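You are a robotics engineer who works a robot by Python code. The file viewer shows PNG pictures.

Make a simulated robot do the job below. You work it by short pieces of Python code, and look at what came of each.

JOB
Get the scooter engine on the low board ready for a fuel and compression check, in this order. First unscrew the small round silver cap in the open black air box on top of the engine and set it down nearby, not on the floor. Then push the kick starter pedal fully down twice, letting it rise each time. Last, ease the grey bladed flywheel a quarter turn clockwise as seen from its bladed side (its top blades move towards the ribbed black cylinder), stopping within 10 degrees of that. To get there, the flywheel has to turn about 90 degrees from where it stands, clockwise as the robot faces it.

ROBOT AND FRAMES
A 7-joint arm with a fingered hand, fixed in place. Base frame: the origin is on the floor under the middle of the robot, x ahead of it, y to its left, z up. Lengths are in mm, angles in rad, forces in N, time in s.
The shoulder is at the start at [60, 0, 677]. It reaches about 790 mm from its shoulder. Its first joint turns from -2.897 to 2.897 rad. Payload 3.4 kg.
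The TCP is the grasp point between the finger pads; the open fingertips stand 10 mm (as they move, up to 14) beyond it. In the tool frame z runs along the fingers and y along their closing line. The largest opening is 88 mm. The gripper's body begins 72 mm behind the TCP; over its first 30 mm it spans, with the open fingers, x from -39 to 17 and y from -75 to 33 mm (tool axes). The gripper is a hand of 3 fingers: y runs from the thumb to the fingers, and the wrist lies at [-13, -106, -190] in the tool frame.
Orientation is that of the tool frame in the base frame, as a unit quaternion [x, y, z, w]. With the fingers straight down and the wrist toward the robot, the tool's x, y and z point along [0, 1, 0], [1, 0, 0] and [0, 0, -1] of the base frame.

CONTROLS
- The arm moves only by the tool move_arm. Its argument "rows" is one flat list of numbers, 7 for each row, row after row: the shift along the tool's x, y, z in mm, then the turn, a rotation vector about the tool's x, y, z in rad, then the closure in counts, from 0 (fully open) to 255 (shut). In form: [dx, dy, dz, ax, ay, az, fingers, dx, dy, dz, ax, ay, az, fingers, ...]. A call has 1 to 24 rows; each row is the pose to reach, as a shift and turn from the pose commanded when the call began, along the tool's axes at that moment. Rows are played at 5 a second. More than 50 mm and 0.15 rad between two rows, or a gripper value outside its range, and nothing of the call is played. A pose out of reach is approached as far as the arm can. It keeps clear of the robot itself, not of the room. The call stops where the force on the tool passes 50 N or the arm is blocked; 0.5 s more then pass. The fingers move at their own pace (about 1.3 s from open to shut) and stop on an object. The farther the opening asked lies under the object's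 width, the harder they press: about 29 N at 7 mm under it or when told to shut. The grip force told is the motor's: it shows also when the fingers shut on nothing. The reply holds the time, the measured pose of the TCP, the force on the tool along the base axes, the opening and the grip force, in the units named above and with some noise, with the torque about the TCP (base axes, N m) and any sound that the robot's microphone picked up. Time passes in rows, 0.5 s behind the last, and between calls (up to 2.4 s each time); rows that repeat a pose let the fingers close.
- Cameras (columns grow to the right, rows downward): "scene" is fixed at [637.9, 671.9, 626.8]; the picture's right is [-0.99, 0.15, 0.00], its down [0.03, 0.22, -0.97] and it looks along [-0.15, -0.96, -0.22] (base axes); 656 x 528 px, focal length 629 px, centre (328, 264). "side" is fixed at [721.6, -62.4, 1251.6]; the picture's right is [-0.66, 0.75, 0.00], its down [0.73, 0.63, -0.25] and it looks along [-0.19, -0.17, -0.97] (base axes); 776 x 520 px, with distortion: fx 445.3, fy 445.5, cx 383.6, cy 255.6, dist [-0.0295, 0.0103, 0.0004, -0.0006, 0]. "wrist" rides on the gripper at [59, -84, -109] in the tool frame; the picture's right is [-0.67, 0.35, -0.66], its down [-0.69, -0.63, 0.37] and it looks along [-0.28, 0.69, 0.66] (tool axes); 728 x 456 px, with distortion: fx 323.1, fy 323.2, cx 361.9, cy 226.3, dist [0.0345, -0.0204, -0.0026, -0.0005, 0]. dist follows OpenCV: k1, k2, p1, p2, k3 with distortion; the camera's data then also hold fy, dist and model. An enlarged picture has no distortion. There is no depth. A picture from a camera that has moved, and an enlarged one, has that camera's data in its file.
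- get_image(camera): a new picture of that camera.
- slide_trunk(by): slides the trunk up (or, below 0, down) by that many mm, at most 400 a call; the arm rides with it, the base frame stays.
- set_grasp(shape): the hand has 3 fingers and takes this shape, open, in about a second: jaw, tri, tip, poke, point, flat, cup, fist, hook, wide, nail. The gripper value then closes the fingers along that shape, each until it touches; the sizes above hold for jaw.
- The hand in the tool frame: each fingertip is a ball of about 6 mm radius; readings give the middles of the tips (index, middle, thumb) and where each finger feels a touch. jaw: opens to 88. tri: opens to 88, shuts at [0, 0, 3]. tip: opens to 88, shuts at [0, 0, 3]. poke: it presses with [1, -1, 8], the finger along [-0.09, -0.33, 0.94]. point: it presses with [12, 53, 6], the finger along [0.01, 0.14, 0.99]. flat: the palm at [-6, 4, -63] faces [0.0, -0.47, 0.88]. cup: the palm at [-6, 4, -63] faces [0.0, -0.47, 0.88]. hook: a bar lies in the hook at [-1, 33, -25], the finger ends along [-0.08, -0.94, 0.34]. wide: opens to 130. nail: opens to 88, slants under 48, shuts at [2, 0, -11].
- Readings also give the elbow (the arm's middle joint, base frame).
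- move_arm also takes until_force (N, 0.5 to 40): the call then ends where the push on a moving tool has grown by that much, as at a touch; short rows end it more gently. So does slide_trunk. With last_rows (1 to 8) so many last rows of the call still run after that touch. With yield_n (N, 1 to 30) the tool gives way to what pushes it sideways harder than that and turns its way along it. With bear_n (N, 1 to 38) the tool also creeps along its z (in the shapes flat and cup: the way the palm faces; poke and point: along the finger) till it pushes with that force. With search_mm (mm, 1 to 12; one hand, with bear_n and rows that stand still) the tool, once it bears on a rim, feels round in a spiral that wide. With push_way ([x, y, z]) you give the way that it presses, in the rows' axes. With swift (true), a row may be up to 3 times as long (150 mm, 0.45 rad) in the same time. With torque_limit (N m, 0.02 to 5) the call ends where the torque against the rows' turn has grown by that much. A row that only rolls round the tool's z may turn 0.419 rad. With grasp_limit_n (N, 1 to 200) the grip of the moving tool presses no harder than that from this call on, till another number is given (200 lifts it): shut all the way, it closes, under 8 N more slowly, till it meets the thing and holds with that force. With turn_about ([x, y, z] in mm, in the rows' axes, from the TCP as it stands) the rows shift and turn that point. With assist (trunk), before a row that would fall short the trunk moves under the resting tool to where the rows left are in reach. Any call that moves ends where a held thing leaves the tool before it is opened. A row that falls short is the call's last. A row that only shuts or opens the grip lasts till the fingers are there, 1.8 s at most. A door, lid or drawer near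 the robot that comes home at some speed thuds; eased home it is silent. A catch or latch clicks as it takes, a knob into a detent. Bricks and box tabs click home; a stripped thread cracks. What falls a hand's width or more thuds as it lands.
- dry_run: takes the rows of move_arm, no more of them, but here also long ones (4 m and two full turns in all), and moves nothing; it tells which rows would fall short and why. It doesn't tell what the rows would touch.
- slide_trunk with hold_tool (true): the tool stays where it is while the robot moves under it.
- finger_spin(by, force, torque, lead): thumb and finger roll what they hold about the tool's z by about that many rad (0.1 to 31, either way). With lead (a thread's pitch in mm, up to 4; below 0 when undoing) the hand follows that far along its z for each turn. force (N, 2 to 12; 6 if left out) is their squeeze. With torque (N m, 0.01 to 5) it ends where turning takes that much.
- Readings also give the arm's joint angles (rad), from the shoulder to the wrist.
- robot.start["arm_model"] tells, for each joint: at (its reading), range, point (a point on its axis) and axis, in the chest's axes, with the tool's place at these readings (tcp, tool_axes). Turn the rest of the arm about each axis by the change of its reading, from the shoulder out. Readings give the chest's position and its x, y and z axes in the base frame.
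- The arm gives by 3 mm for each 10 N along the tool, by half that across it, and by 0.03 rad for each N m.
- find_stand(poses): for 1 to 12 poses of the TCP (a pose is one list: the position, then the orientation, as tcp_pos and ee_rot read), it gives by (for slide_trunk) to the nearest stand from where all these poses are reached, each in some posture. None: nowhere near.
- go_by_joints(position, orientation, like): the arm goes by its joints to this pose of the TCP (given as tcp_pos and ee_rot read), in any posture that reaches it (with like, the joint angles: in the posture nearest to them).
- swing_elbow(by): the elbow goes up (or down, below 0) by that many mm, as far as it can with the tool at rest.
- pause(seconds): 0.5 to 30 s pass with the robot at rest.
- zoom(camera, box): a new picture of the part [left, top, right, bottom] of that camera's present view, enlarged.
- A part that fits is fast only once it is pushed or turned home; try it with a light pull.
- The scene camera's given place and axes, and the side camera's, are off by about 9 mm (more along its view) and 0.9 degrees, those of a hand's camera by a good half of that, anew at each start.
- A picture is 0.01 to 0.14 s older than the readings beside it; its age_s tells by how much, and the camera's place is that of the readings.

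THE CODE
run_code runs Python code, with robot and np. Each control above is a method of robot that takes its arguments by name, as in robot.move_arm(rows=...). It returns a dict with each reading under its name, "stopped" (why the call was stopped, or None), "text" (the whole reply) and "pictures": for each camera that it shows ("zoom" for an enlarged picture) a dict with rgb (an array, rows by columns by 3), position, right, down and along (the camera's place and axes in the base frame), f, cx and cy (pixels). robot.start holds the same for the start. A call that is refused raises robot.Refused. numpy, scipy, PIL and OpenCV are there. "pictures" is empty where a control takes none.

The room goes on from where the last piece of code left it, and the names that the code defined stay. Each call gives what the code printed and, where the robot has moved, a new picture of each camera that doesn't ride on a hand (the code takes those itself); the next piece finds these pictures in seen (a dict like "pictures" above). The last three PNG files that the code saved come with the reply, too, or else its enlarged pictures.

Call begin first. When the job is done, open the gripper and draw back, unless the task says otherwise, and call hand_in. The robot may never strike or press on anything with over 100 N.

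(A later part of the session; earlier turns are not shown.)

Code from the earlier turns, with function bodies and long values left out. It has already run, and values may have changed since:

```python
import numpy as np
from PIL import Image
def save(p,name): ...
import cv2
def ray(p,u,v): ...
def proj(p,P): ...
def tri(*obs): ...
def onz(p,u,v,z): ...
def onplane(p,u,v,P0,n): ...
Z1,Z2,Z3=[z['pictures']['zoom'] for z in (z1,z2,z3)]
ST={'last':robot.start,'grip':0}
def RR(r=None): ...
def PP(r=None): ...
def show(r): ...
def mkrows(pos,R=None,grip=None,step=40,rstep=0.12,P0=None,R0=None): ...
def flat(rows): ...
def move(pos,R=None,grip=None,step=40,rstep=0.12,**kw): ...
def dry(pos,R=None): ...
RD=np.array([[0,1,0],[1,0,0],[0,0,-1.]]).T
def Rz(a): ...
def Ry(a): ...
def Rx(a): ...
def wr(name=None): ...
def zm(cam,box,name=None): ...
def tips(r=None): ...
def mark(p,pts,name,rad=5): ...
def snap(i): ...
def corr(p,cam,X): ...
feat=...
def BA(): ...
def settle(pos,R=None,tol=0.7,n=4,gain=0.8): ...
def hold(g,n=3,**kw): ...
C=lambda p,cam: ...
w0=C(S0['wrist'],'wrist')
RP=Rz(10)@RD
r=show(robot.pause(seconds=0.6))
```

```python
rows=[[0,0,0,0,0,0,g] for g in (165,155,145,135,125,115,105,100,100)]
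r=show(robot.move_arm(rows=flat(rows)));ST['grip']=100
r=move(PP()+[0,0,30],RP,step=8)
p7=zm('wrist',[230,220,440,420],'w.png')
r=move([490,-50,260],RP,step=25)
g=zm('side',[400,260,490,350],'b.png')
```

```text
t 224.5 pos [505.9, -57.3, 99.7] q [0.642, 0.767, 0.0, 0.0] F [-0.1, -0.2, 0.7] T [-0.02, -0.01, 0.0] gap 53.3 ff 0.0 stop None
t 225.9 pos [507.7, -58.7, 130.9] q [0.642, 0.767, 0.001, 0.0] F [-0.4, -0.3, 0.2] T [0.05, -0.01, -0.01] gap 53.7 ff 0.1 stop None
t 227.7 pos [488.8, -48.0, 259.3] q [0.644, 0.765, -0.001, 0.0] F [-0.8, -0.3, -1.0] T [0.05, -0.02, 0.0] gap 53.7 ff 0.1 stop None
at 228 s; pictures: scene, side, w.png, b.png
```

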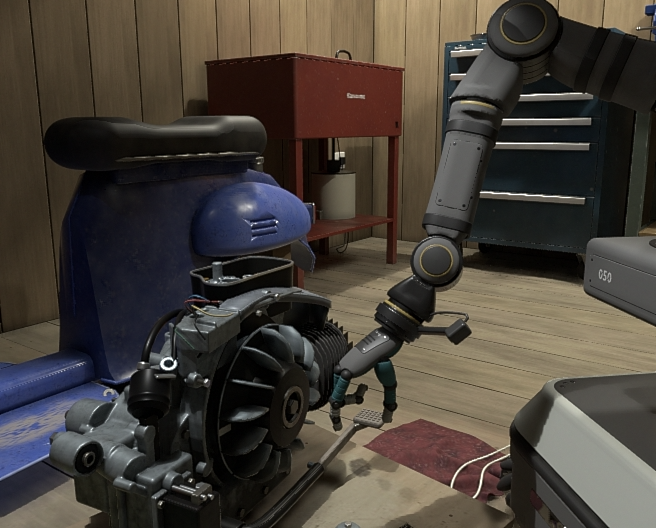

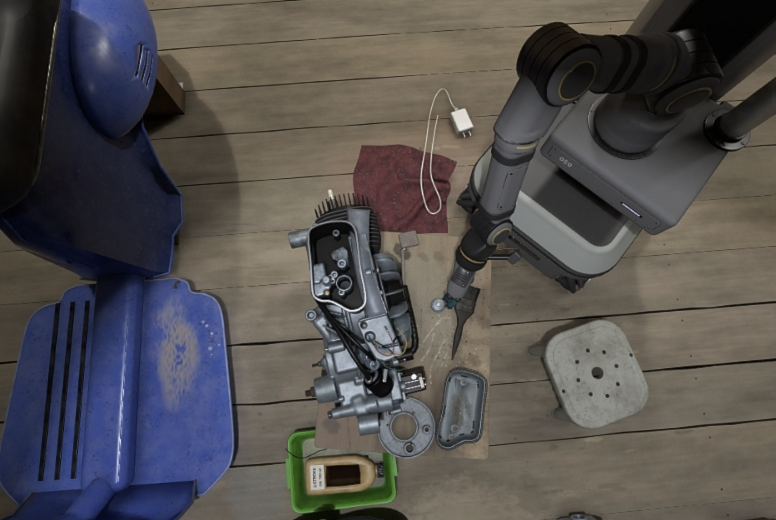

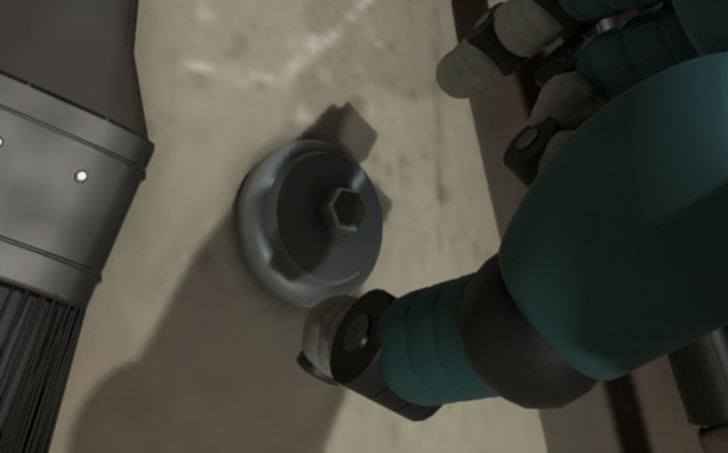

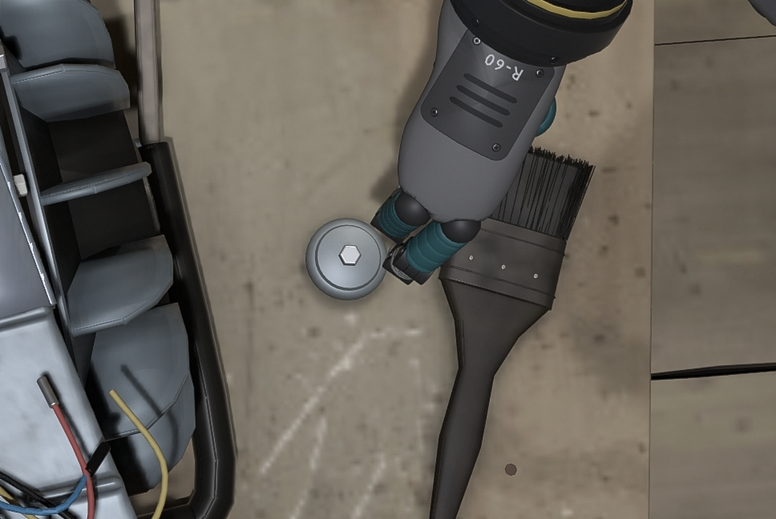

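```python
r=move([450,-50,330],RP,step=30)
r=show(robot.set_grasp(shape='poke'));ST['grip']=0;print(r['fingertips'])
def Rtool(yaw,pitch=0,roll=0):
    # yaw of tool y about base z; pitch>0 swings the fingers forward (toward tool y)
    return Rz(yaw)@Ry(-pitch)@RD@Rz(roll)
RV=Rtool(-45,30)
print(RV[:,2],dry([460,-90,300],RV))
r=move([460,-90,300],RV,step=30);r=show(robot.pause(seconds=0.5))
V1=wr('v1.png')
F0=zm('scene',[195,310,365,495],'a.png')
G0=zm('side',[360,230,450,380],'b.png')
```

```text
t 229.0 pos [451.3, -50.9, 331.7] q [0.644, 0.765, -0.001, 0.0] F [-0.4, -0.1, 0.0] T [0.0, -0.03, 0.0] gap 53.7 ff 0.0 stop None
t 230.6 pos [451.2, -50.8, 331.4] q [0.644, 0.765, -0.001, 0.0] F [0.0, -0.4, 0.2] T [0.01, 0.0, 0.03] gap 0.0 ff 0.1 stop None
[[2.1, 2.1, 3.0], [-7.7, -2.6, -35.2], [10.6, 1.8, -32.8]]
[ 0.354 -0.354 -0.866] every row is in reach
fingertips at the last pose, as now bent (base frame): [[463.0, -90.0, 297.0], [439.0, -81.0, 328.0], [455.0, -73.0, 327.0]]
t 233.3 pos [457.9, -88.4, 298.9] q [0.892, 0.37, 0.097, 0.239] F [-0.5, -0.3, 0.1] T [-0.02, 0.0, 0.01] gap 0.0 ff 0.1 stop None
t 233.8 pos [457.5, -88.7, 298.9] q [0.892, 0.371, 0.098, 0.238] F [0.1, 0.0, -0.3] T [-0.03, 0.0, 0.03] gap 0.0 ff 0.0 stop None
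at 234 s; pictures: scene, side, v1.png, a.png, b.png
```

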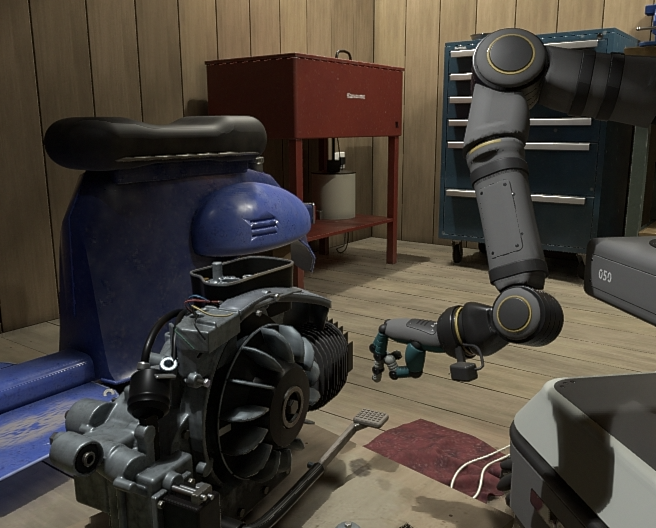

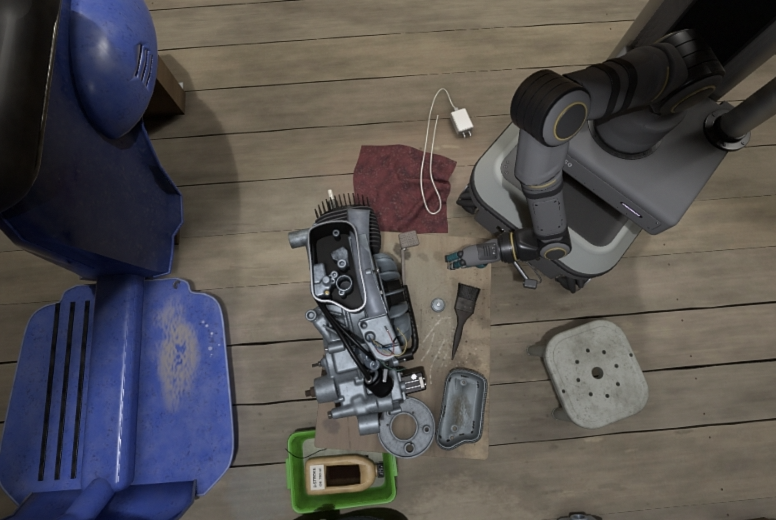

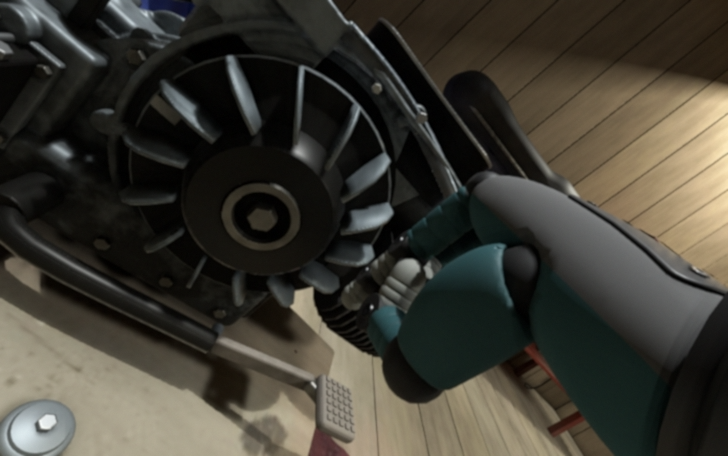

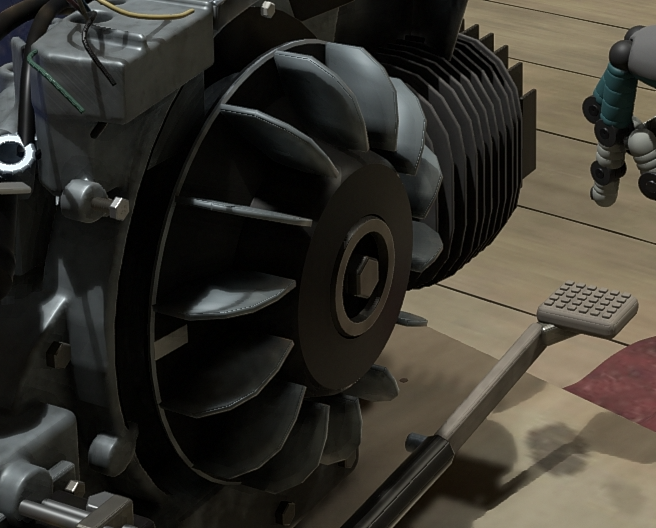

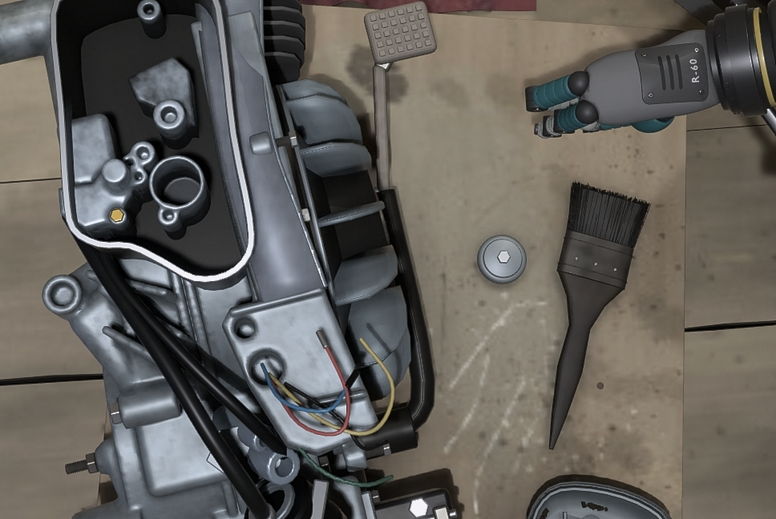

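```python
def bright(p,name,g=0.55):
    im=(255*(p['rgb']/255.)**g).astype(np.uint8);Image.fromarray(im).save(name)
VPOSE=(PP().copy(),RR().copy(),ST['last']['joint angles'])
V1z=zm('wrist',[100,40,420,320]);bright(V1z,'a.png')
V1p=zm('wrist',[200,300,400,456]);bright(V1p,'b.png')
bright(F0,'c.png')
```

```text
at 234 s; pictures: a.png, b.png, c.png
```

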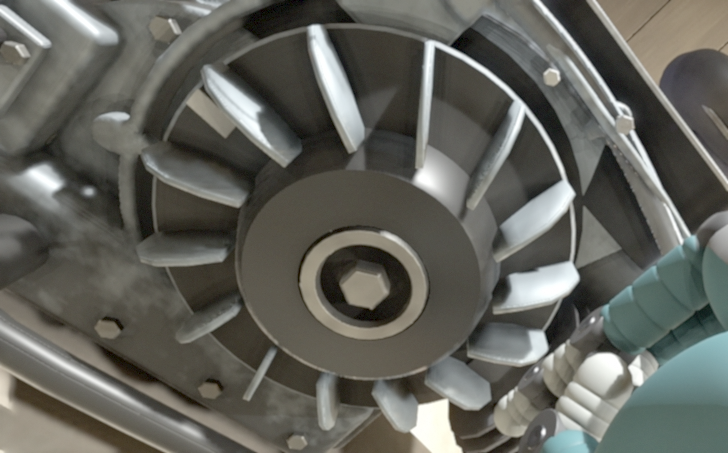

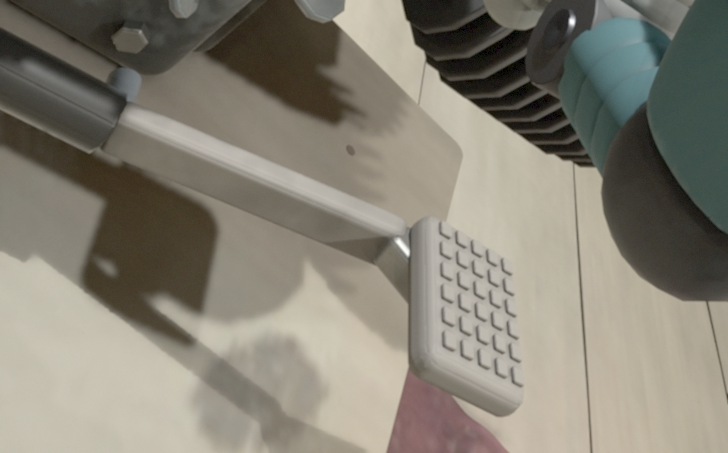

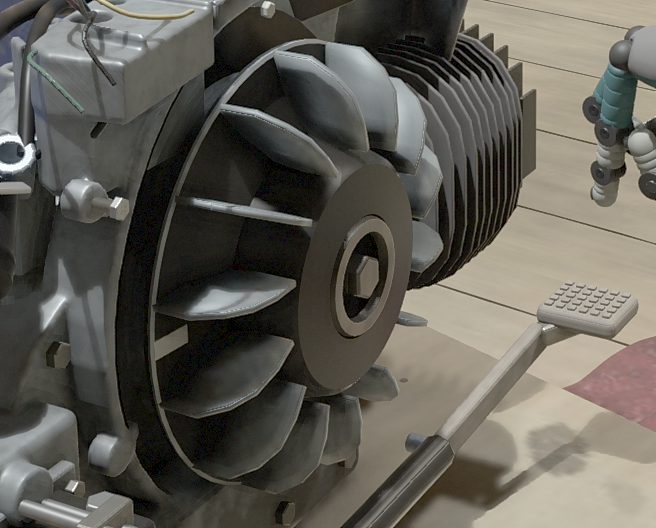

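```python
feat['hub']=[('wrist',V1z,365,286),('scene',F0,369,277)]
feat['pedal']=[('side',G0,401,32),('scene',F0,589,299),('wrist',V1p,480,302),('side',Z1,546,191)]
feat['bolt2']+=[('wrist',V1z,551,76),('scene',F0,268,10)]
feat['bolt']+=[('wrist',V1z,624,124)]
feat['b3']=[('wrist',V1z,163,28),('scene',F0,61,354)]
feat['b4']=[('wrist',V1z,108,328),('scene',F0,287,513)]
feat['mark']=[('wrist',V1z,213,113),('scene',F0,172,342)]
feat['nail3']=[('wrist',V1p,350,150),('scene',F0,403,380)]
feat['capn']=[('wrist',V1,47,422),('side',G0,503,257)]
CX=BA()
C=lambda p,cam: corr(p,cam,CX)
v=C(V1z,'wrist');f0=C(F0,'scene');g0=C(G0,'side')
for n,(A_,B_) in dict(t1=((207,68),(158,309)),t2=((314,27),(179,201)),t3=((430,42),(222,106)),t4=((519,103),(277,53)),t0=((143,153),(163,406)),
  i1=((294,155),(295,284)),i2=((355,148),(313,223)),i3=((419,167),(339,176)),i4=((471,207),(367,150)),i0=((245,198),(293,343))).items():
    print(n,tri((v,*A_),(f0,*B_)))
print('pedal corners',[onz(g0,*uv,178) for uv in [(364,13),(425,0),(439,50),(376,65)]])
print('pivot',tri((C(V1,'wrist'),5,193),(g0,415,435)))
print('cyl',[onz(g0,*uv,250) for uv in [(305,30),(303,65)]],[onz(C(Z1,'side'),*uv,250) for uv in [(456,190),(445,120),(417,60),(455,230)]])
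```

```text
[[ 2.094 -1.008  5.79   0.005 -0.005 -0.001]
 [-1.089  0.025  1.343 -0.005  0.006  0.005]
 [-0.366 -4.859  0.681 -0.001 -0.008  0.007]]
[0.896 0.945 0.464 0.491 2.336 0.499 1.454 0.825 0.719 0.532 0.826 0.244 0.445 1.648 0.439 0.125 0.772 0.849 0.522 0.042 1.741 0.423 1.135 0.461 0.62  0.518
 0.594 0.636 0.902 0.664 0.755 0.468 0.746 1.399 0.135 0.905 0.331 0.514 0.195 0.121 0.624 0.142 0.551 0.307 0.695 0.696 0.099 0.099 2.881 3.433 0.778 0.777
 0.485 0.486 0.15  0.15 ]
hex [ 666.138 -249.618  444.389]
brass [ 682.186 -235.884  406.214]
boss [ 620.59  -253.528  402.995]
pedal [ 438.984 -217.085  183.969]
bolt [ 583.069 -192.937  386.428]
bolt2 [ 609.823 -160.436  373.508]
hub [ 566.187 -126.979  248.93 ]
b3 [705.287 -60.295 253.558]
b4 [608.777 -76.949 154.801]
mark [658.593 -77.091 247.67 ]
nail3 [ 530.514 -312.635   92.172]
capn [504.38  -57.898 110.58 ]
t1 (array([663.367, -67.096, 265.702]), [2.2, 2.2])
t2 (array([653.309, -83.986, 309.945]), [0.7, 0.7])
t3 (array([ 633.208, -115.578,  341.993]), [0.4, 0.4])
t4 (array([ 606.298, -154.073,  353.67 ]), [0.0, 0.0])
t0 (array([662.169, -68.516, 216.478]), [4.0, 4.0])
i1 (array([603.57 , -82.803, 270.96 ]), [2.4, 2.4])
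i2 (array([594.039, -94.74 , 292.553]), [0.6, 0.6])
i3 (array([ 580.562, -113.64 ,  306.001]), [0.1, 0.1])
i4 (array([ 565.389, -137.01 ,  308.888]), [0.0, 0.0])
i0 (array([605.308, -80.902, 242.688]), [2.0, 2.0])
pedal corners [array([ 444.337, -247.243,  178.   ]), array([ 407.694, -219.892,  178.   ]), array([ 430.283, -188.022,  178.   ]), array([ 468.658, -215.353,  178.   ])]
pivot (array([648.152, -27.463, 143.107]), [1.4, 1.4])
cyl [array([ 498.263, -257.423,  250.   ]), array([ 517.754, -242.416,  250.   ])] [array([ 498.208, -257.894,  250.   ]), array([ 463.014, -298.829,  250.   ]), array([ 441.099, -345.153,  250.   ]), array([ 521.339, -238.919,  250.   ])]
at 234 s; pictures: none, as the robot has not moved
```

```python
RK=Rtool(35,14)
PT=np.array([1,-1,8.])
PED=np.array([439,-217,184.])
def tcp_for(P,R,off=PT): return np.array(P,float)-R@off
r=move([445,-150,320],Rtool(-5,15),step=30)
print(dry(tcp_for(PED+[0,0,60],RK),RK)); print(dry(tcp_for(PED+[0,0,-85],RK),RK))
r=move(tcp_for(PED+[-5,5,110],RK),RK,step=30)
r=move(tcp_for(PED+[0,0,25],RK),RK,step=20,until_force=5)
print(r['text'])
a=zm('scene',[310,330,440,470],'a.png')
w=wr();bright(w,'w.png',0.7)
```

```text
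t 235.9 pos [445.7, -150.3, 319.2] q [0.731, 0.67, 0.089, 0.096] F [1.0, 0.0, 0.6] T [-0.01, 0.0, 0.01] gap 0.0 ff 0.1 stop None
every row is in reach
fingertips at the last pose, as now bent (base frame): [[440.0, -216.0, 250.0], [434.0, -232.0, 290.0], [428.0, -220.0, 285.0]]
every row is in reach
fingertips at the last pose, as now bent (base frame): [[440.0, -216.0, 105.0], [434.0, -232.0, 145.0], [428.0, -220.0, 140.0]]
t 237.6 pos [433.9, -211.6, 302.6] q [0.46, 0.879, 0.109, 0.057] F [-0.2, -0.2, 0.1] T [-0.01, 0.01, -0.01] gap 0.0 ff 0.1 stop None
t 241.6 pos [439.4, -219.3, 215.0] q [0.456, 0.882, 0.107, 0.057] F [0.5, 0.0, -0.1] T [-0.03, -0.02, 0.03] gap 0.0 ff 0.1 stop None
time_s: 241.6
tcp_pos: [439.4, -219.3, 215.0]
ee_rot: [0.456, 0.882, 0.107, 0.057]
contact_force: [0.5, 0.0, -0.1]
torque: [-0.03, -0.02, 0.03]
finger_gap: 0.0
finger_force: 0.1
shape: poke
fingertips: [[2.4, 1.1, 2.7], [-7.6, -3.2, -40.2], [5.0, -1.6, -34.9]]
joint angles: [0.991, 1.381, 0.147, 1.379, -1.962, -0.824, 0.536]
elbow: [207.3, -218.7, 647.1]
joints allow a turn about the tool's z of: [6.283, -4.363]
trunk travel left (down, up): [-107.0, 483.0]
chest position: [-0.5, -1.0, 630.7]
chest axes: [[1.0, 0.0, 0.0003], [0.0, 1.0, 0.0002], [-0.0003, -0.0002, 1.0]]
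at 242 s; pictures: scene, side, a.png, w.png
```

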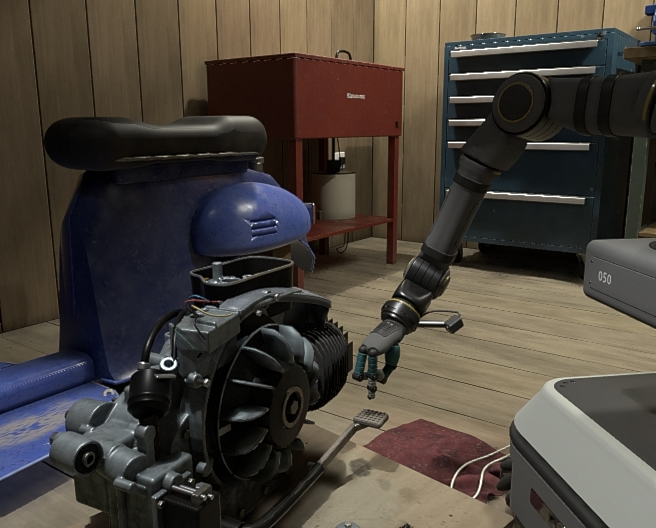

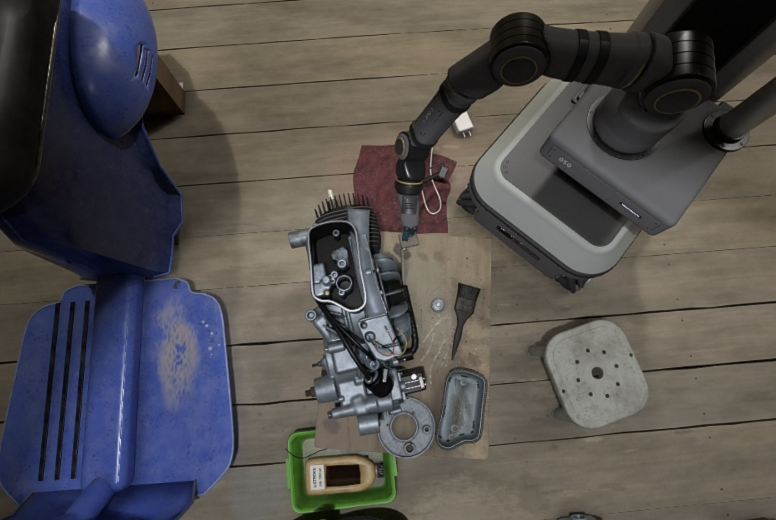

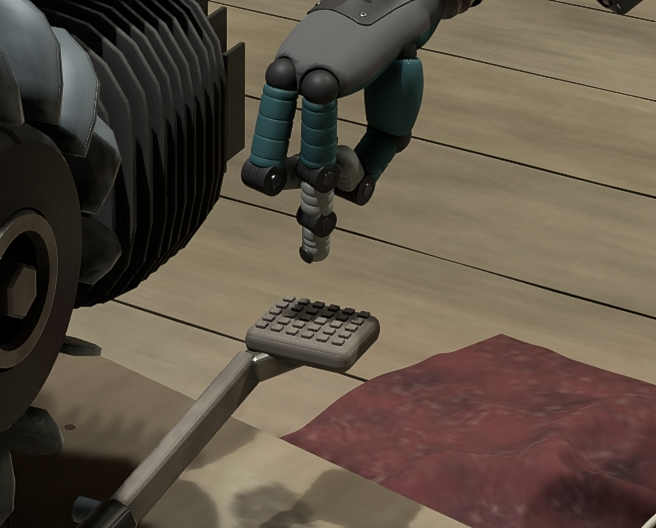

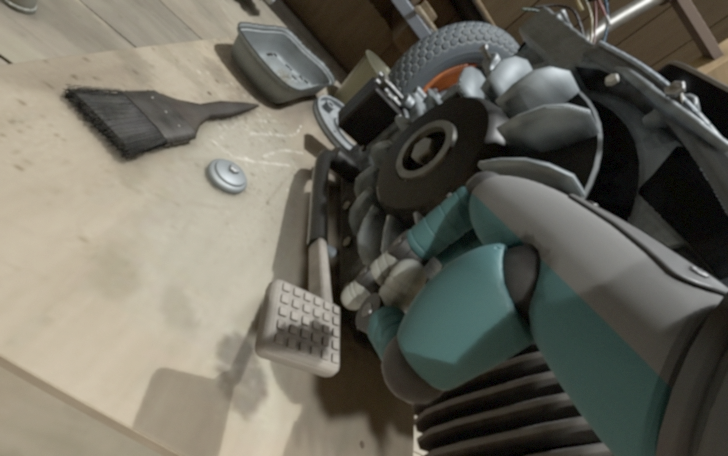

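```python
r=move(tcp_for(PED+[0,0,-8],RK),RK,step=3,until_force=2.5)
print('touch tip',PP()+RR()@PT,r.get('touch'))
KT=PP().copy()
def down(dz,lat=(0,0),step=4,**kw):
    d=RR().T@np.array([lat[0],lat[1],-dz]);n=int(np.ceil(abs(dz)/step))
    rows=[list(d*i/n)+[0,0,0,ST['grip']] for i in range(1,n+1)]
    r=show(robot.move_arm(rows=flat(rows),**kw));print('   tips',r['fingertips'][0],r.get('touch'),r.get('sound'));return r
r=down(12,until_force=20)
r=down(13,until_force=20)
a=zm('scene',[310,360,440,500],'a.png')
print(r['text'])
```

```text
t 244.5 pos [438.9, -220.1, 189.1] q [0.457, 0.881, 0.108, 0.057] F [1.4, -0.3, 1.4] T [0.02, 0.01, 0.02] gap 0.0 ff 0.1 stop stopped in row 11: the force on the tool changed by as much as was asked; the commanded pose now lies on the row's line, as far along as the tool got
touch tip [ 439.125 -218.736  181.094] [[3.9, 2.8, 9.6], None, None]
t 245.8 pos [438.7, -219.1, 179.8] q [0.46, 0.879, 0.11, 0.055] F [-1.0, 0.8, 7.9] T [0.06, -0.02, 0.01] gap 0.0 ff 0.1 stop None
   tips [2.2, -1.0, 2.4] [[4.3, 1.8, 8.6], None, None] None
t 247.3 pos [438.6, -219.5, 169.0] q [0.46, 0.879, 0.109, 0.055] F [-2.5, -2.9, 10.2] T [0.03, 0.04, 0.03] gap 0.0 ff 0.1 stop None
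   tips [2.1, -2.3, 2.2] [[4.0, 0.8, 8.2], None, None] None
time_s: 247.3
tcp_pos: [438.6, -219.5, 169.0]
ee_rot: [0.46, 0.879, 0.109, 0.055]
contact_force: [-2.5, -2.9, 10.2]
torque: [0.03, 0.04, 0.03]
finger_gap: 0.0
finger_force: 0.1
shape: poke
fingertips: [[2.1, -2.3, 2.2], [-7.6, -3.2, -40.2], [5.0, -2.8, -34.1]]
touch: [[4.0, 0.8, 8.2], -, -]
joint angles: [0.967, 1.564, 0.124, 1.185, -1.953, -0.843, 0.543]
elbow: [214.6, -211.7, 598.1]
joints allow a turn about the tool's z of: [3.84, -0.873]
trunk travel left (down, up): [-104.0, 486.0]
chest position: [-0.9, -0.9, 630.7]
chest axes: [[1.0, -0.0001, 0.0009], [0.0001, 1.0, -0.0001], [-0.0009, 0.0001, 1.0]]
at 247 s; pictures: scene, side, a.png
```

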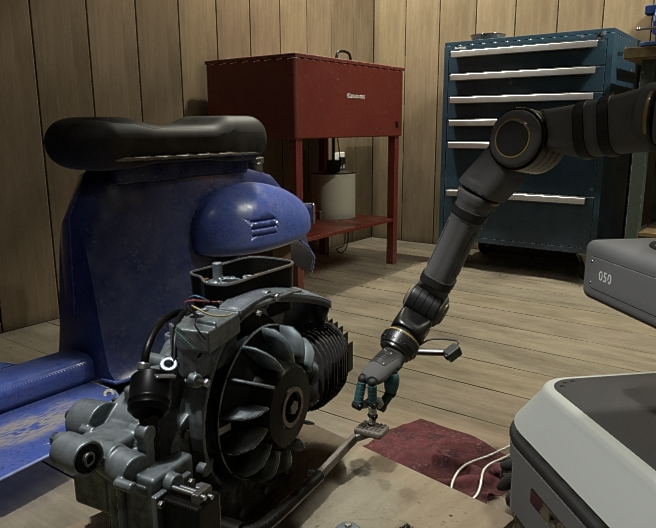

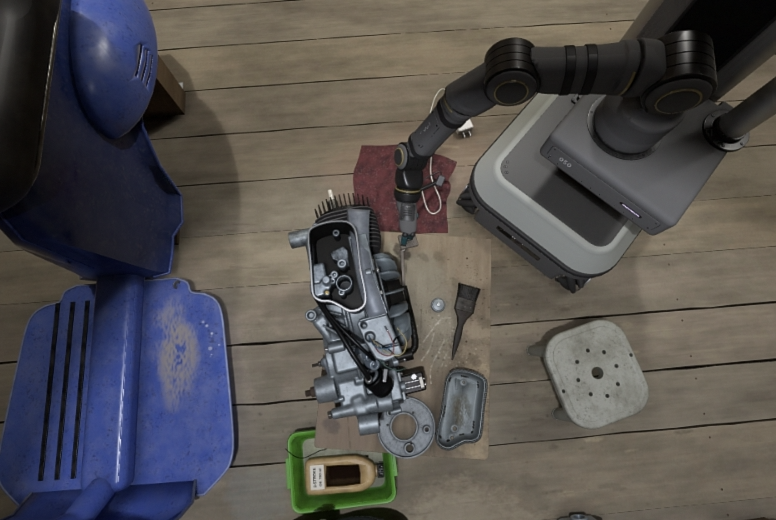

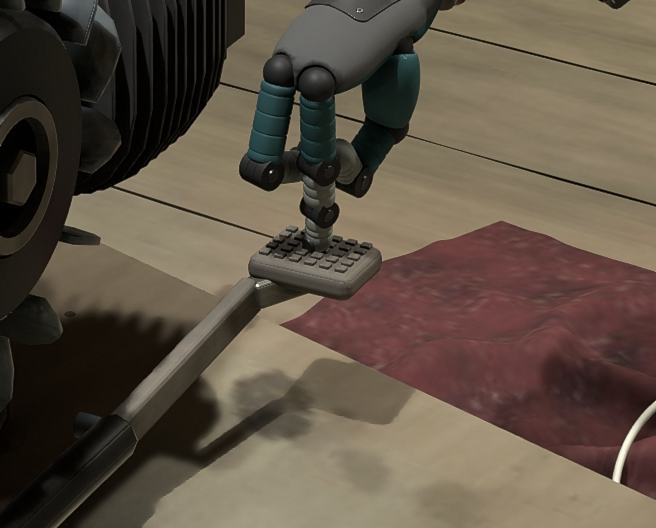

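```python
for i in range(4):
    r=down(10,step=2.5,until_force=8)
    if r['stopped']: break
r=show(robot.pause(seconds=0.6));print(r['text'])
a=zm('scene',[310,388,440,528],'a.png')
w=zm('wrist',[240,220,440,400]);bright(w,'w.png',0.7)
```

```text
t 248.7 pos [438.4, -221.8, 157.8] q [0.46, 0.879, 0.109, 0.055] F [-3.3, -2.8, 10.5] T [0.04, 0.02, 0.0] gap 0.0 ff 0.1 stop None
   tips [1.3, -1.5, 1.3] [[3.9, 2.4, 8.4], None, None] None
t 250.1 pos [437.5, -221.5, 149.2] q [0.46, 0.879, 0.109, 0.055] F [-5.3, -4.6, 10.8] T [0.1, -0.03, 0.03] gap 0.0 ff 0.1 stop None
   tips [0.9, 1.8, 3.2] [[4.2, 5.3, 8.7], None, None] None
t 251.6 pos [437.3, -220.8, 139.3] q [0.46, 0.879, 0.11, 0.056] F [-3.8, -1.1, 11.6] T [0.08, -0.06, 0.02] gap 0.0 ff 0.1 stop None
   tips [1.1, 3.5, 3.6] [[2.9, 6.8, 9.4], None, None] None
t 253.1 pos [439.3, -220.1, 131.5] q [0.46, 0.879, 0.112, 0.056] F [-3.7, -0.5, 17.8] T [0.12, -0.07, 0.04] gap 0.0 ff 0.1 stop None
   tips [0.4, 2.3, 2.7] [[4.4, 5.9, 9.0], None, None] None
t 253.7 pos [439.3, -220.5, 131.5] q [0.46, 0.879, 0.112, 0.056] F [-3.6, -1.3, 17.9] T [0.13, -0.08, -0.03] gap 0.0 ff 0.1 stop None
time_s: 253.7
tcp_pos: [439.3, -220.5, 131.5]
ee_rot: [0.46, 0.879, 0.112, 0.056]
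contact_force: [-3.6, -1.3, 17.9]
mean force: [-3.58, -1.14, 18.95]
torque: [0.13, -0.08, -0.03]
finger_gap: 0.0
finger_force: 0.1
shape: poke
fingertips: [[1.2, 3.1, 3.3], [-7.6, -3.2, -40.2], [5.0, -2.8, -34.1]]
touch: [[4.1, 6.7, 7.9], -, -]
joint angles: [0.944, 1.731, 0.099, 0.981, -1.953, -0.881, 0.574]
elbow: [212.8, -200.8, 555.9]
trunk travel left (down, up): [-104.0, 486.0]
chest position: [-0.0, 1.0, 630.5]
chest axes: [[1.0, 0.0, 0.0015], [0.0, 1.0, -0.0004], [-0.0015, 0.0004, 1.0]]
at 254 s; pictures: scene, side, a.png, w.png
```

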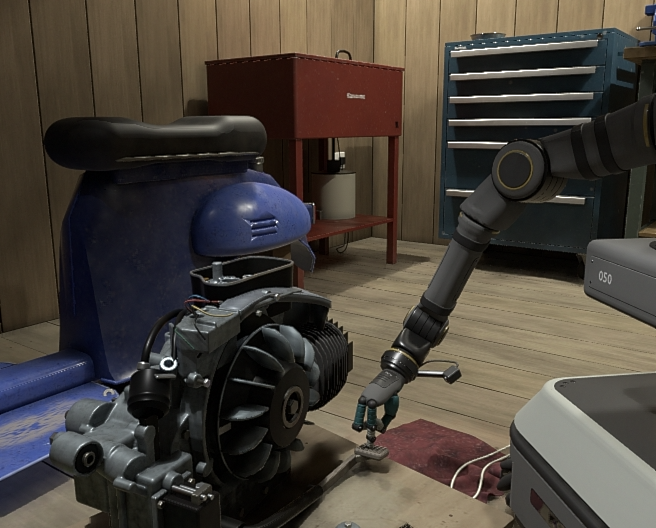

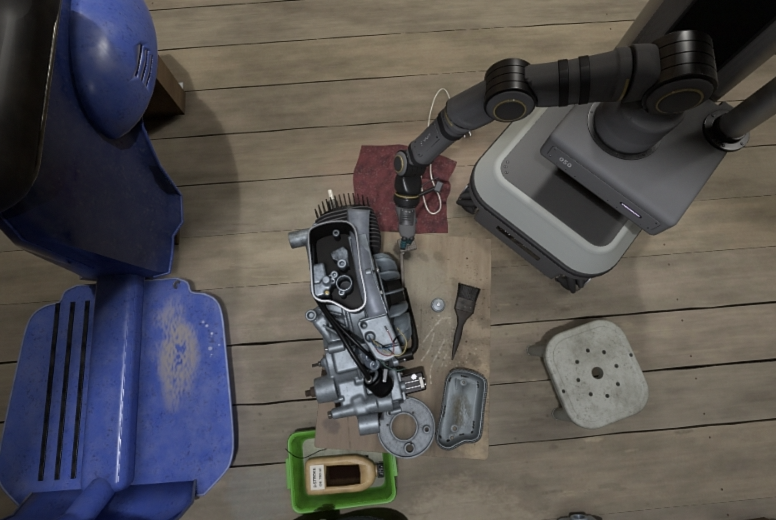

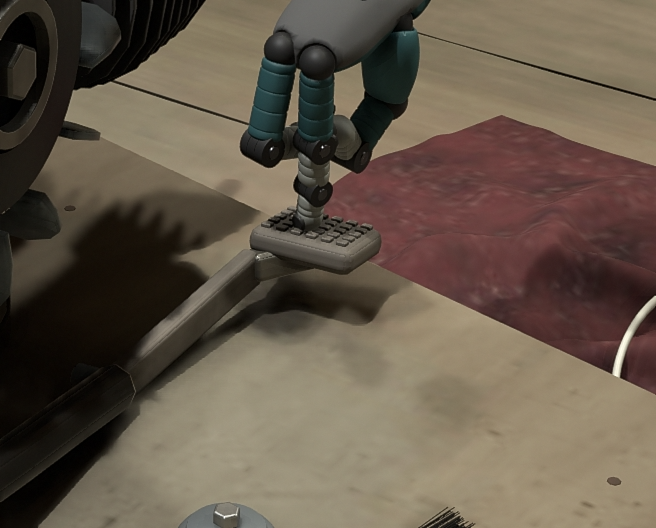

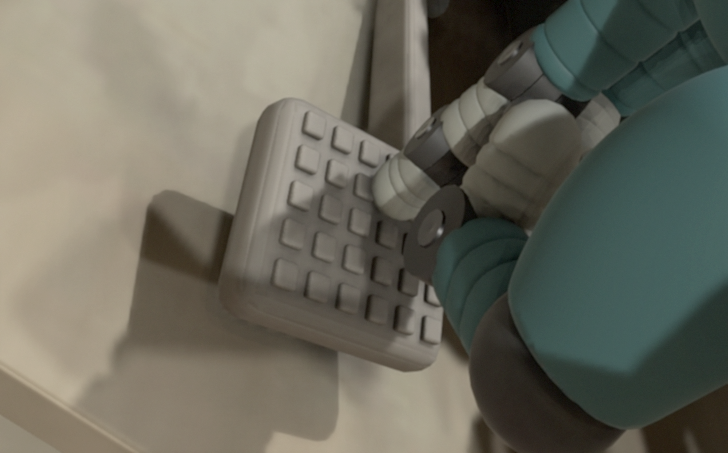

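```python
BOXP=[320,410,400,490]
def shift(p,q,box):
    l,t,r_,b_=box
    A=cv2.cvtColor(p['rgb'],cv2.COLOR_RGB2GRAY);B=cv2.cvtColor(q['rgb'],cv2.COLOR_RGB2GRAY)
    m=cv2.matchTemplate(B,A[t:b_,l:r_],cv2.TM_CCOEFF_NORMED);_,mx,_,loc=cv2.minMaxLoc(m)
    return loc[0]-l,loc[1]-t,round(mx,3)
k0=zm('scene',BOXP,'a.png')
r=down(3,step=1,until_force=8)
r=show(robot.pause(seconds=0.6));print(r['mean force'],r['fingertips'][0])
k1=zm('scene',BOXP,'b.png')
uv=proj(C(k0,'scene'),[439,-217,122])[0];print(uv)
bx=[int(uv[0]+20),int(uv[1]-15),int(uv[0]+100),int(uv[1]+50)]
print(shift(k0,k1,bx))
```

```text
t 255.0 pos [439.3, -221.3, 132.1] q [0.46, 0.879, 0.112, 0.057] F [-5.0, -2.4, 23.0] T [0.2, -0.09, -0.02] gap 0.0 ff 0.1 stop None
   tips [0.3, 2.5, 3.8] [[4.1, 6.1, 9.1], None, None] None
t 255.6 pos [439.2, -221.7, 132.1] q [0.46, 0.879, 0.112, 0.057] F [-5.7, -4.1, 24.4] T [0.19, -0.11, 0.0] gap 0.0 ff 0.1 stop None
[-4.81, -1.88, 22.33] [0.8, 3.4, 2.9]
[397.272 272.295]
(0, 0, 0.994)
at 256 s; pictures: scene, side, a.png, b.png
```

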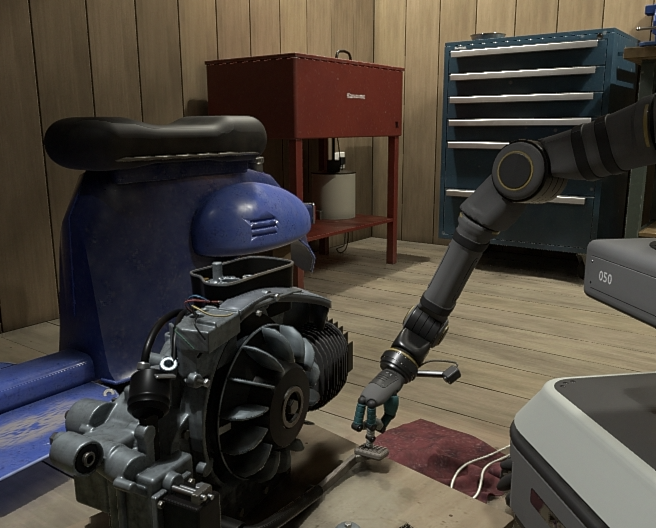

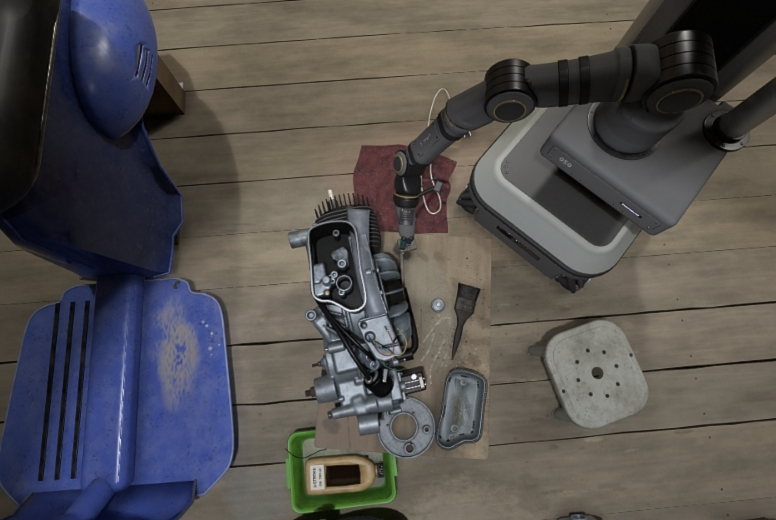

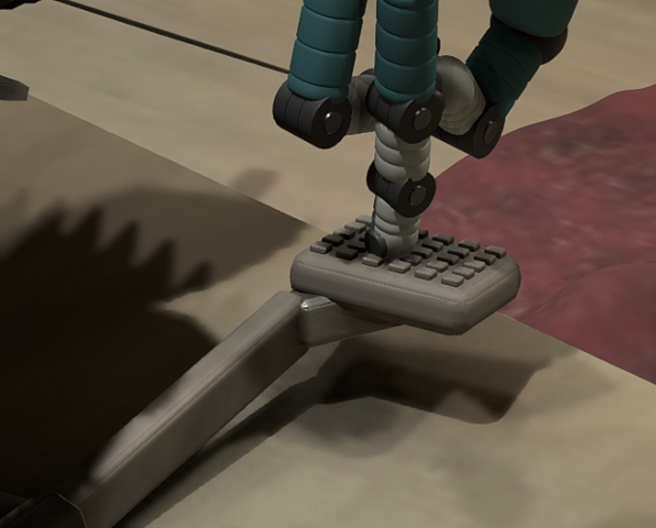

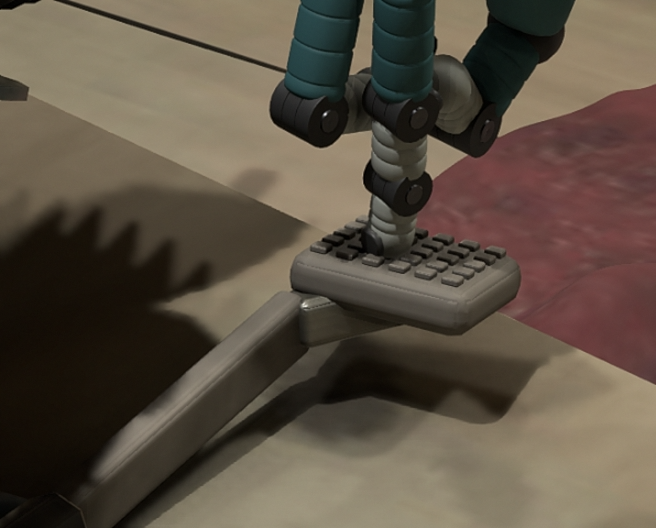

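```python
r=down(2.5,step=1,until_force=6)
k2=zm('scene',BOXP);print(shift(k0,k2,bx))
r=down(-40,step=4)
r=down(-42,step=4)
r=show(robot.pause(seconds=1.0))
F1=zm('scene',[195,310,365,495],'a.png')
print('pedal vs start',shift(F0,F1,[545,285,635,335]),'blade',shift(F0,F1,[150,270,300,420]))
print(tips())
```

```text
t 256.8 pos [440.1, -222.3, 134.2] q [0.461, 0.878, 0.115, 0.059] F [-4.8, -0.3, 11.7] T [0.1, -0.01, 0.06] gap 0.0 ff 0.0 stop stopped in row 3: the force on the tool changed by as much as was asked; the commanded pose now lies on the row's line, as far along as the tool got
   tips [0.3, 3.8, 3.9] [[3.1, 7.0, 8.6], None, None] None
(0, -9, 0.962)
t 259.5 pos [441.4, -220.9, 174.3] q [0.461, 0.878, 0.115, 0.059] F [-0.1, 2.2, 7.7] T [0.09, -0.06, 0.06] gap 0.0 ff 0.0 stop None
   tips [0.3, 3.8, 3.9] [[3.4, 7.7, 8.6], None, None] None
t 262.1 pos [439.2, -221.8, 212.7] q [0.46, 0.879, 0.112, 0.058] F [-0.6, 0.0, 0.7] T [0.01, 0.0, 0.01] gap 0.0 ff 0.0 stop None
   tips [2.0, -0.4, 2.6] None None
t 263.1 pos [439.0, -221.6, 212.7] q [0.46, 0.879, 0.112, 0.058] F [-0.5, 0.0, 0.1] T [0.02, 0.03, 0.0] gap 0.0 ff 0.1 stop None
pedal vs start (0, 0, 0.79) blade (0, -3, 0.973)
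[[ 438.074 -219.804  210.085]
 [ 432.547 -235.379  250.812]
 [ 426.932 -223.931  245.02 ]]
at 263 s; pictures: scene, side, a.png
```

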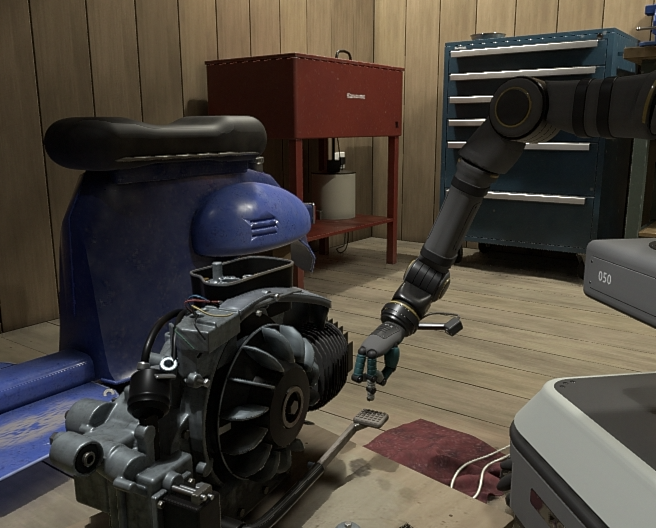

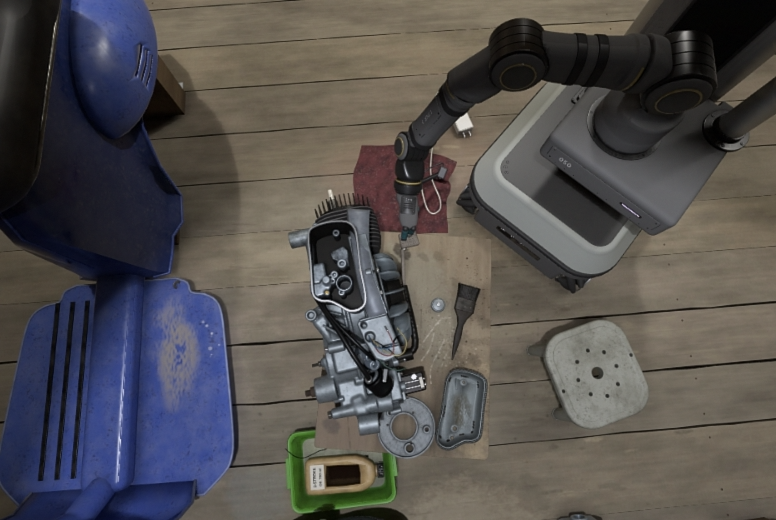

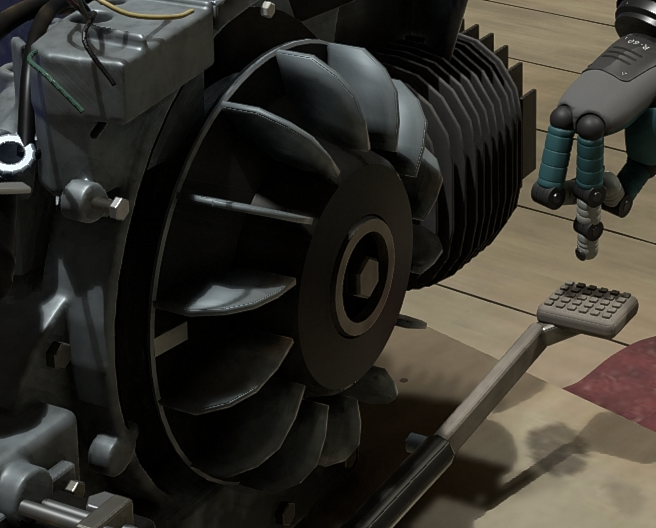

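```python
r=move(tcp_for(PED+[-1,-1,2],RK),RK,step=5)
r=down(25,step=4,until_force=20)
r=down(25,step=4,until_force=12)
for i in range(4):
    r=down(5,step=1.25,until_force=12)
    print(r['contact_force'])
    if r['stopped'] or r['contact_force'][2]>19: break
r=show(robot.pause(seconds=0.6));print(r['mean force'])
k3=zm('scene',BOXP,'b.png');print(shift(k0,k3,bx))
```

```text
t 264.4 pos [439.2, -219.5, 193.8] q [0.46, 0.879, 0.108, 0.055] F [-0.7, 0.3, 0.6] T [0.0, 0.01, 0.0] gap 0.0 ff 0.0 stop None
t 266.5 pos [439.6, -221.3, 172.8] q [0.461, 0.879, 0.108, 0.055] F [-2.4, -2.0, 8.6] T [0.05, 0.03, 0.0] gap 0.0 ff 0.1 stop None
   tips [2.0, -2.2, 2.2] [[3.7, 0.6, 7.3], None, None] None
t 268.6 pos [438.0, -222.7, 148.3] q [0.461, 0.879, 0.108, 0.056] F [-5.3, -3.8, 10.9] T [0.04, 0.03, 0.03] gap 0.0 ff 0.0 stop None
   tips [2.0, -1.6, 1.3] [[3.8, 2.3, 7.8], None, None] None
t 269.9 pos [438.3, -222.9, 144.1] q [0.461, 0.879, 0.109, 0.057] F [-4.6, -3.1, 11.1] T [0.06, -0.07, -0.01] gap 0.0 ff 0.0 stop None
   tips [0.9, 1.0, 2.8] [[4.4, 5.8, 8.8], None, None] None
[-4.6, -3.1, 11.1]
t 271.1 pos [437.4, -221.4, 139.2] q [0.461, 0.879, 0.109, 0.057] F [-4.2, -5.5, 11.6] T [0.06, 0.01, 0.03] gap 0.0 ff 0.1 stop None
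   tips [0.9, 1.0, 2.8] [[3.8, 6.6, 8.7], None, None] None
[-4.2, -5.5, 11.6]
t 272.6 pos [438.2, -221.9, 134.1] q [0.46, 0.879, 0.11, 0.056] F [-3.7, -3.7, 12.1] T [0.06, -0.03, 0.0] gap 0.0 ff 0.0 stop None
   tips [0.9, 1.0, 2.8] [[3.1, 5.7, 8.5], None, None] None
[-3.7, -3.7, 12.1]
t 273.7 pos [439.7, -221.5, 130.8] q [0.46, 0.879, 0.111, 0.056] F [-5.9, -1.8, 19.5] T [0.1, -0.02, 0.06] gap 0.0 ff 0.1 stop None
   tips [2.1, 2.4, 2.8] [[3.9, 6.6, 8.4], None, None] None
[-5.9, -1.8, 19.5]
t 274.3 pos [439.5, -221.6, 130.7] q [0.46, 0.879, 0.111, 0.056] F [-6.6, -2.3, 18.3] T [0.12, -0.01, 0.04] gap 0.0 ff 0.1 stop None
[-6.53, -2.29, 18.71]
(0, 0, 0.984)
at 274 s; pictures: scene, side, b.png
```

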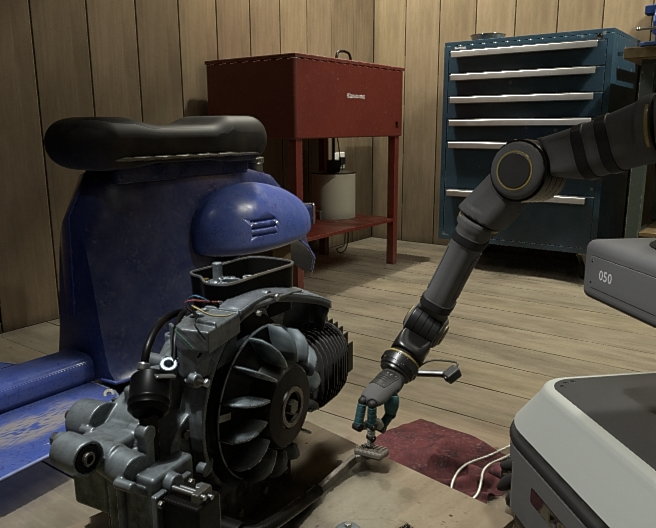

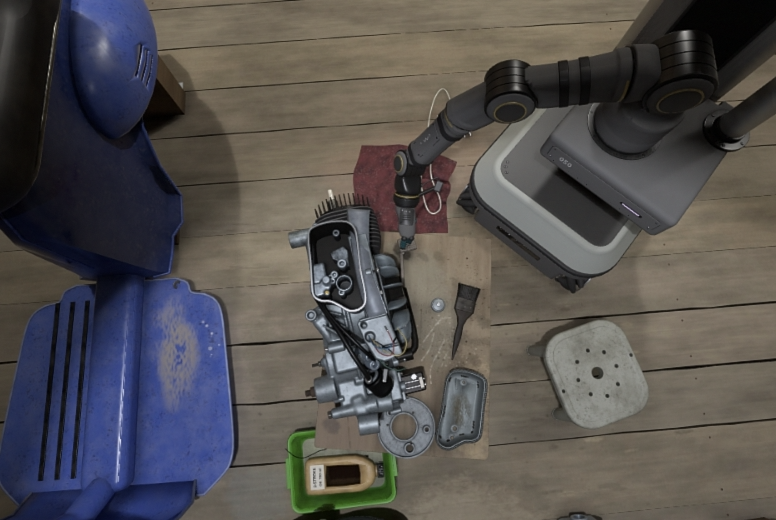

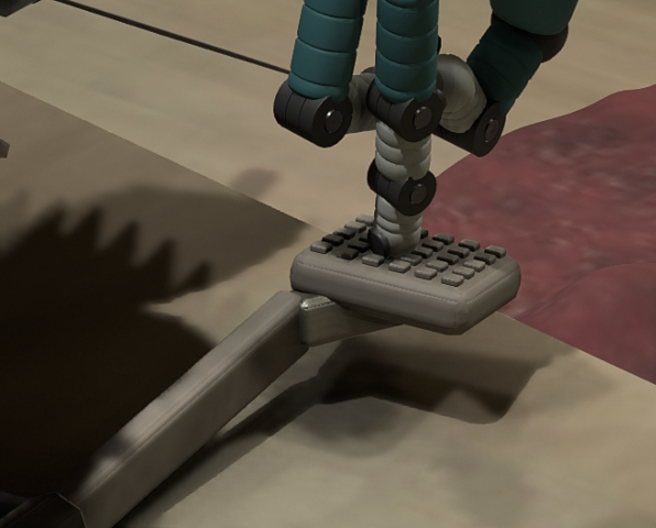

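```python
F2=zm('scene',[195,310,365,495]);bright(F2,'a.png')
r=down(-40,step=4)
r=down(-44,step=4)
r=show(robot.pause(seconds=1.0))
F3=zm('scene',[195,310,365,495]);bright(F3,'b.png')
print('pedal vs start',shift(F0,F3,[545,285,635,335]))
bright(F1,'c.png')
```

```text
t 276.9 pos [439.4, -219.6, 167.2] q [0.461, 0.879, 0.11, 0.055] F [-1.6, -1.0, 9.1] T [0.08, -0.04, 0.01] gap 0.0 ff 0.1 stop None
   tips [1.1, 3.7, 3.4] [[3.6, 8.0, 10.0], None, None] None
t 279.6 pos [439.2, -218.9, 207.3] q [0.462, 0.879, 0.108, 0.054] F [0.5, -0.6, 0.0] T [-0.01, 0.01, -0.01] gap 0.0 ff 0.1 stop None
   tips [2.3, 0.7, 3.2] None None
t 280.6 pos [439.2, -218.9, 207.4] q [0.461, 0.879, 0.108, 0.055] F [1.1, -0.7, -0.3] T [-0.01, 0.0, 0.0] gap 0.0 ff 0.1 stop None
pedal vs start (0, 0, 0.736)
at 281 s; pictures: scene, side, a.png, b.png, c.png
```

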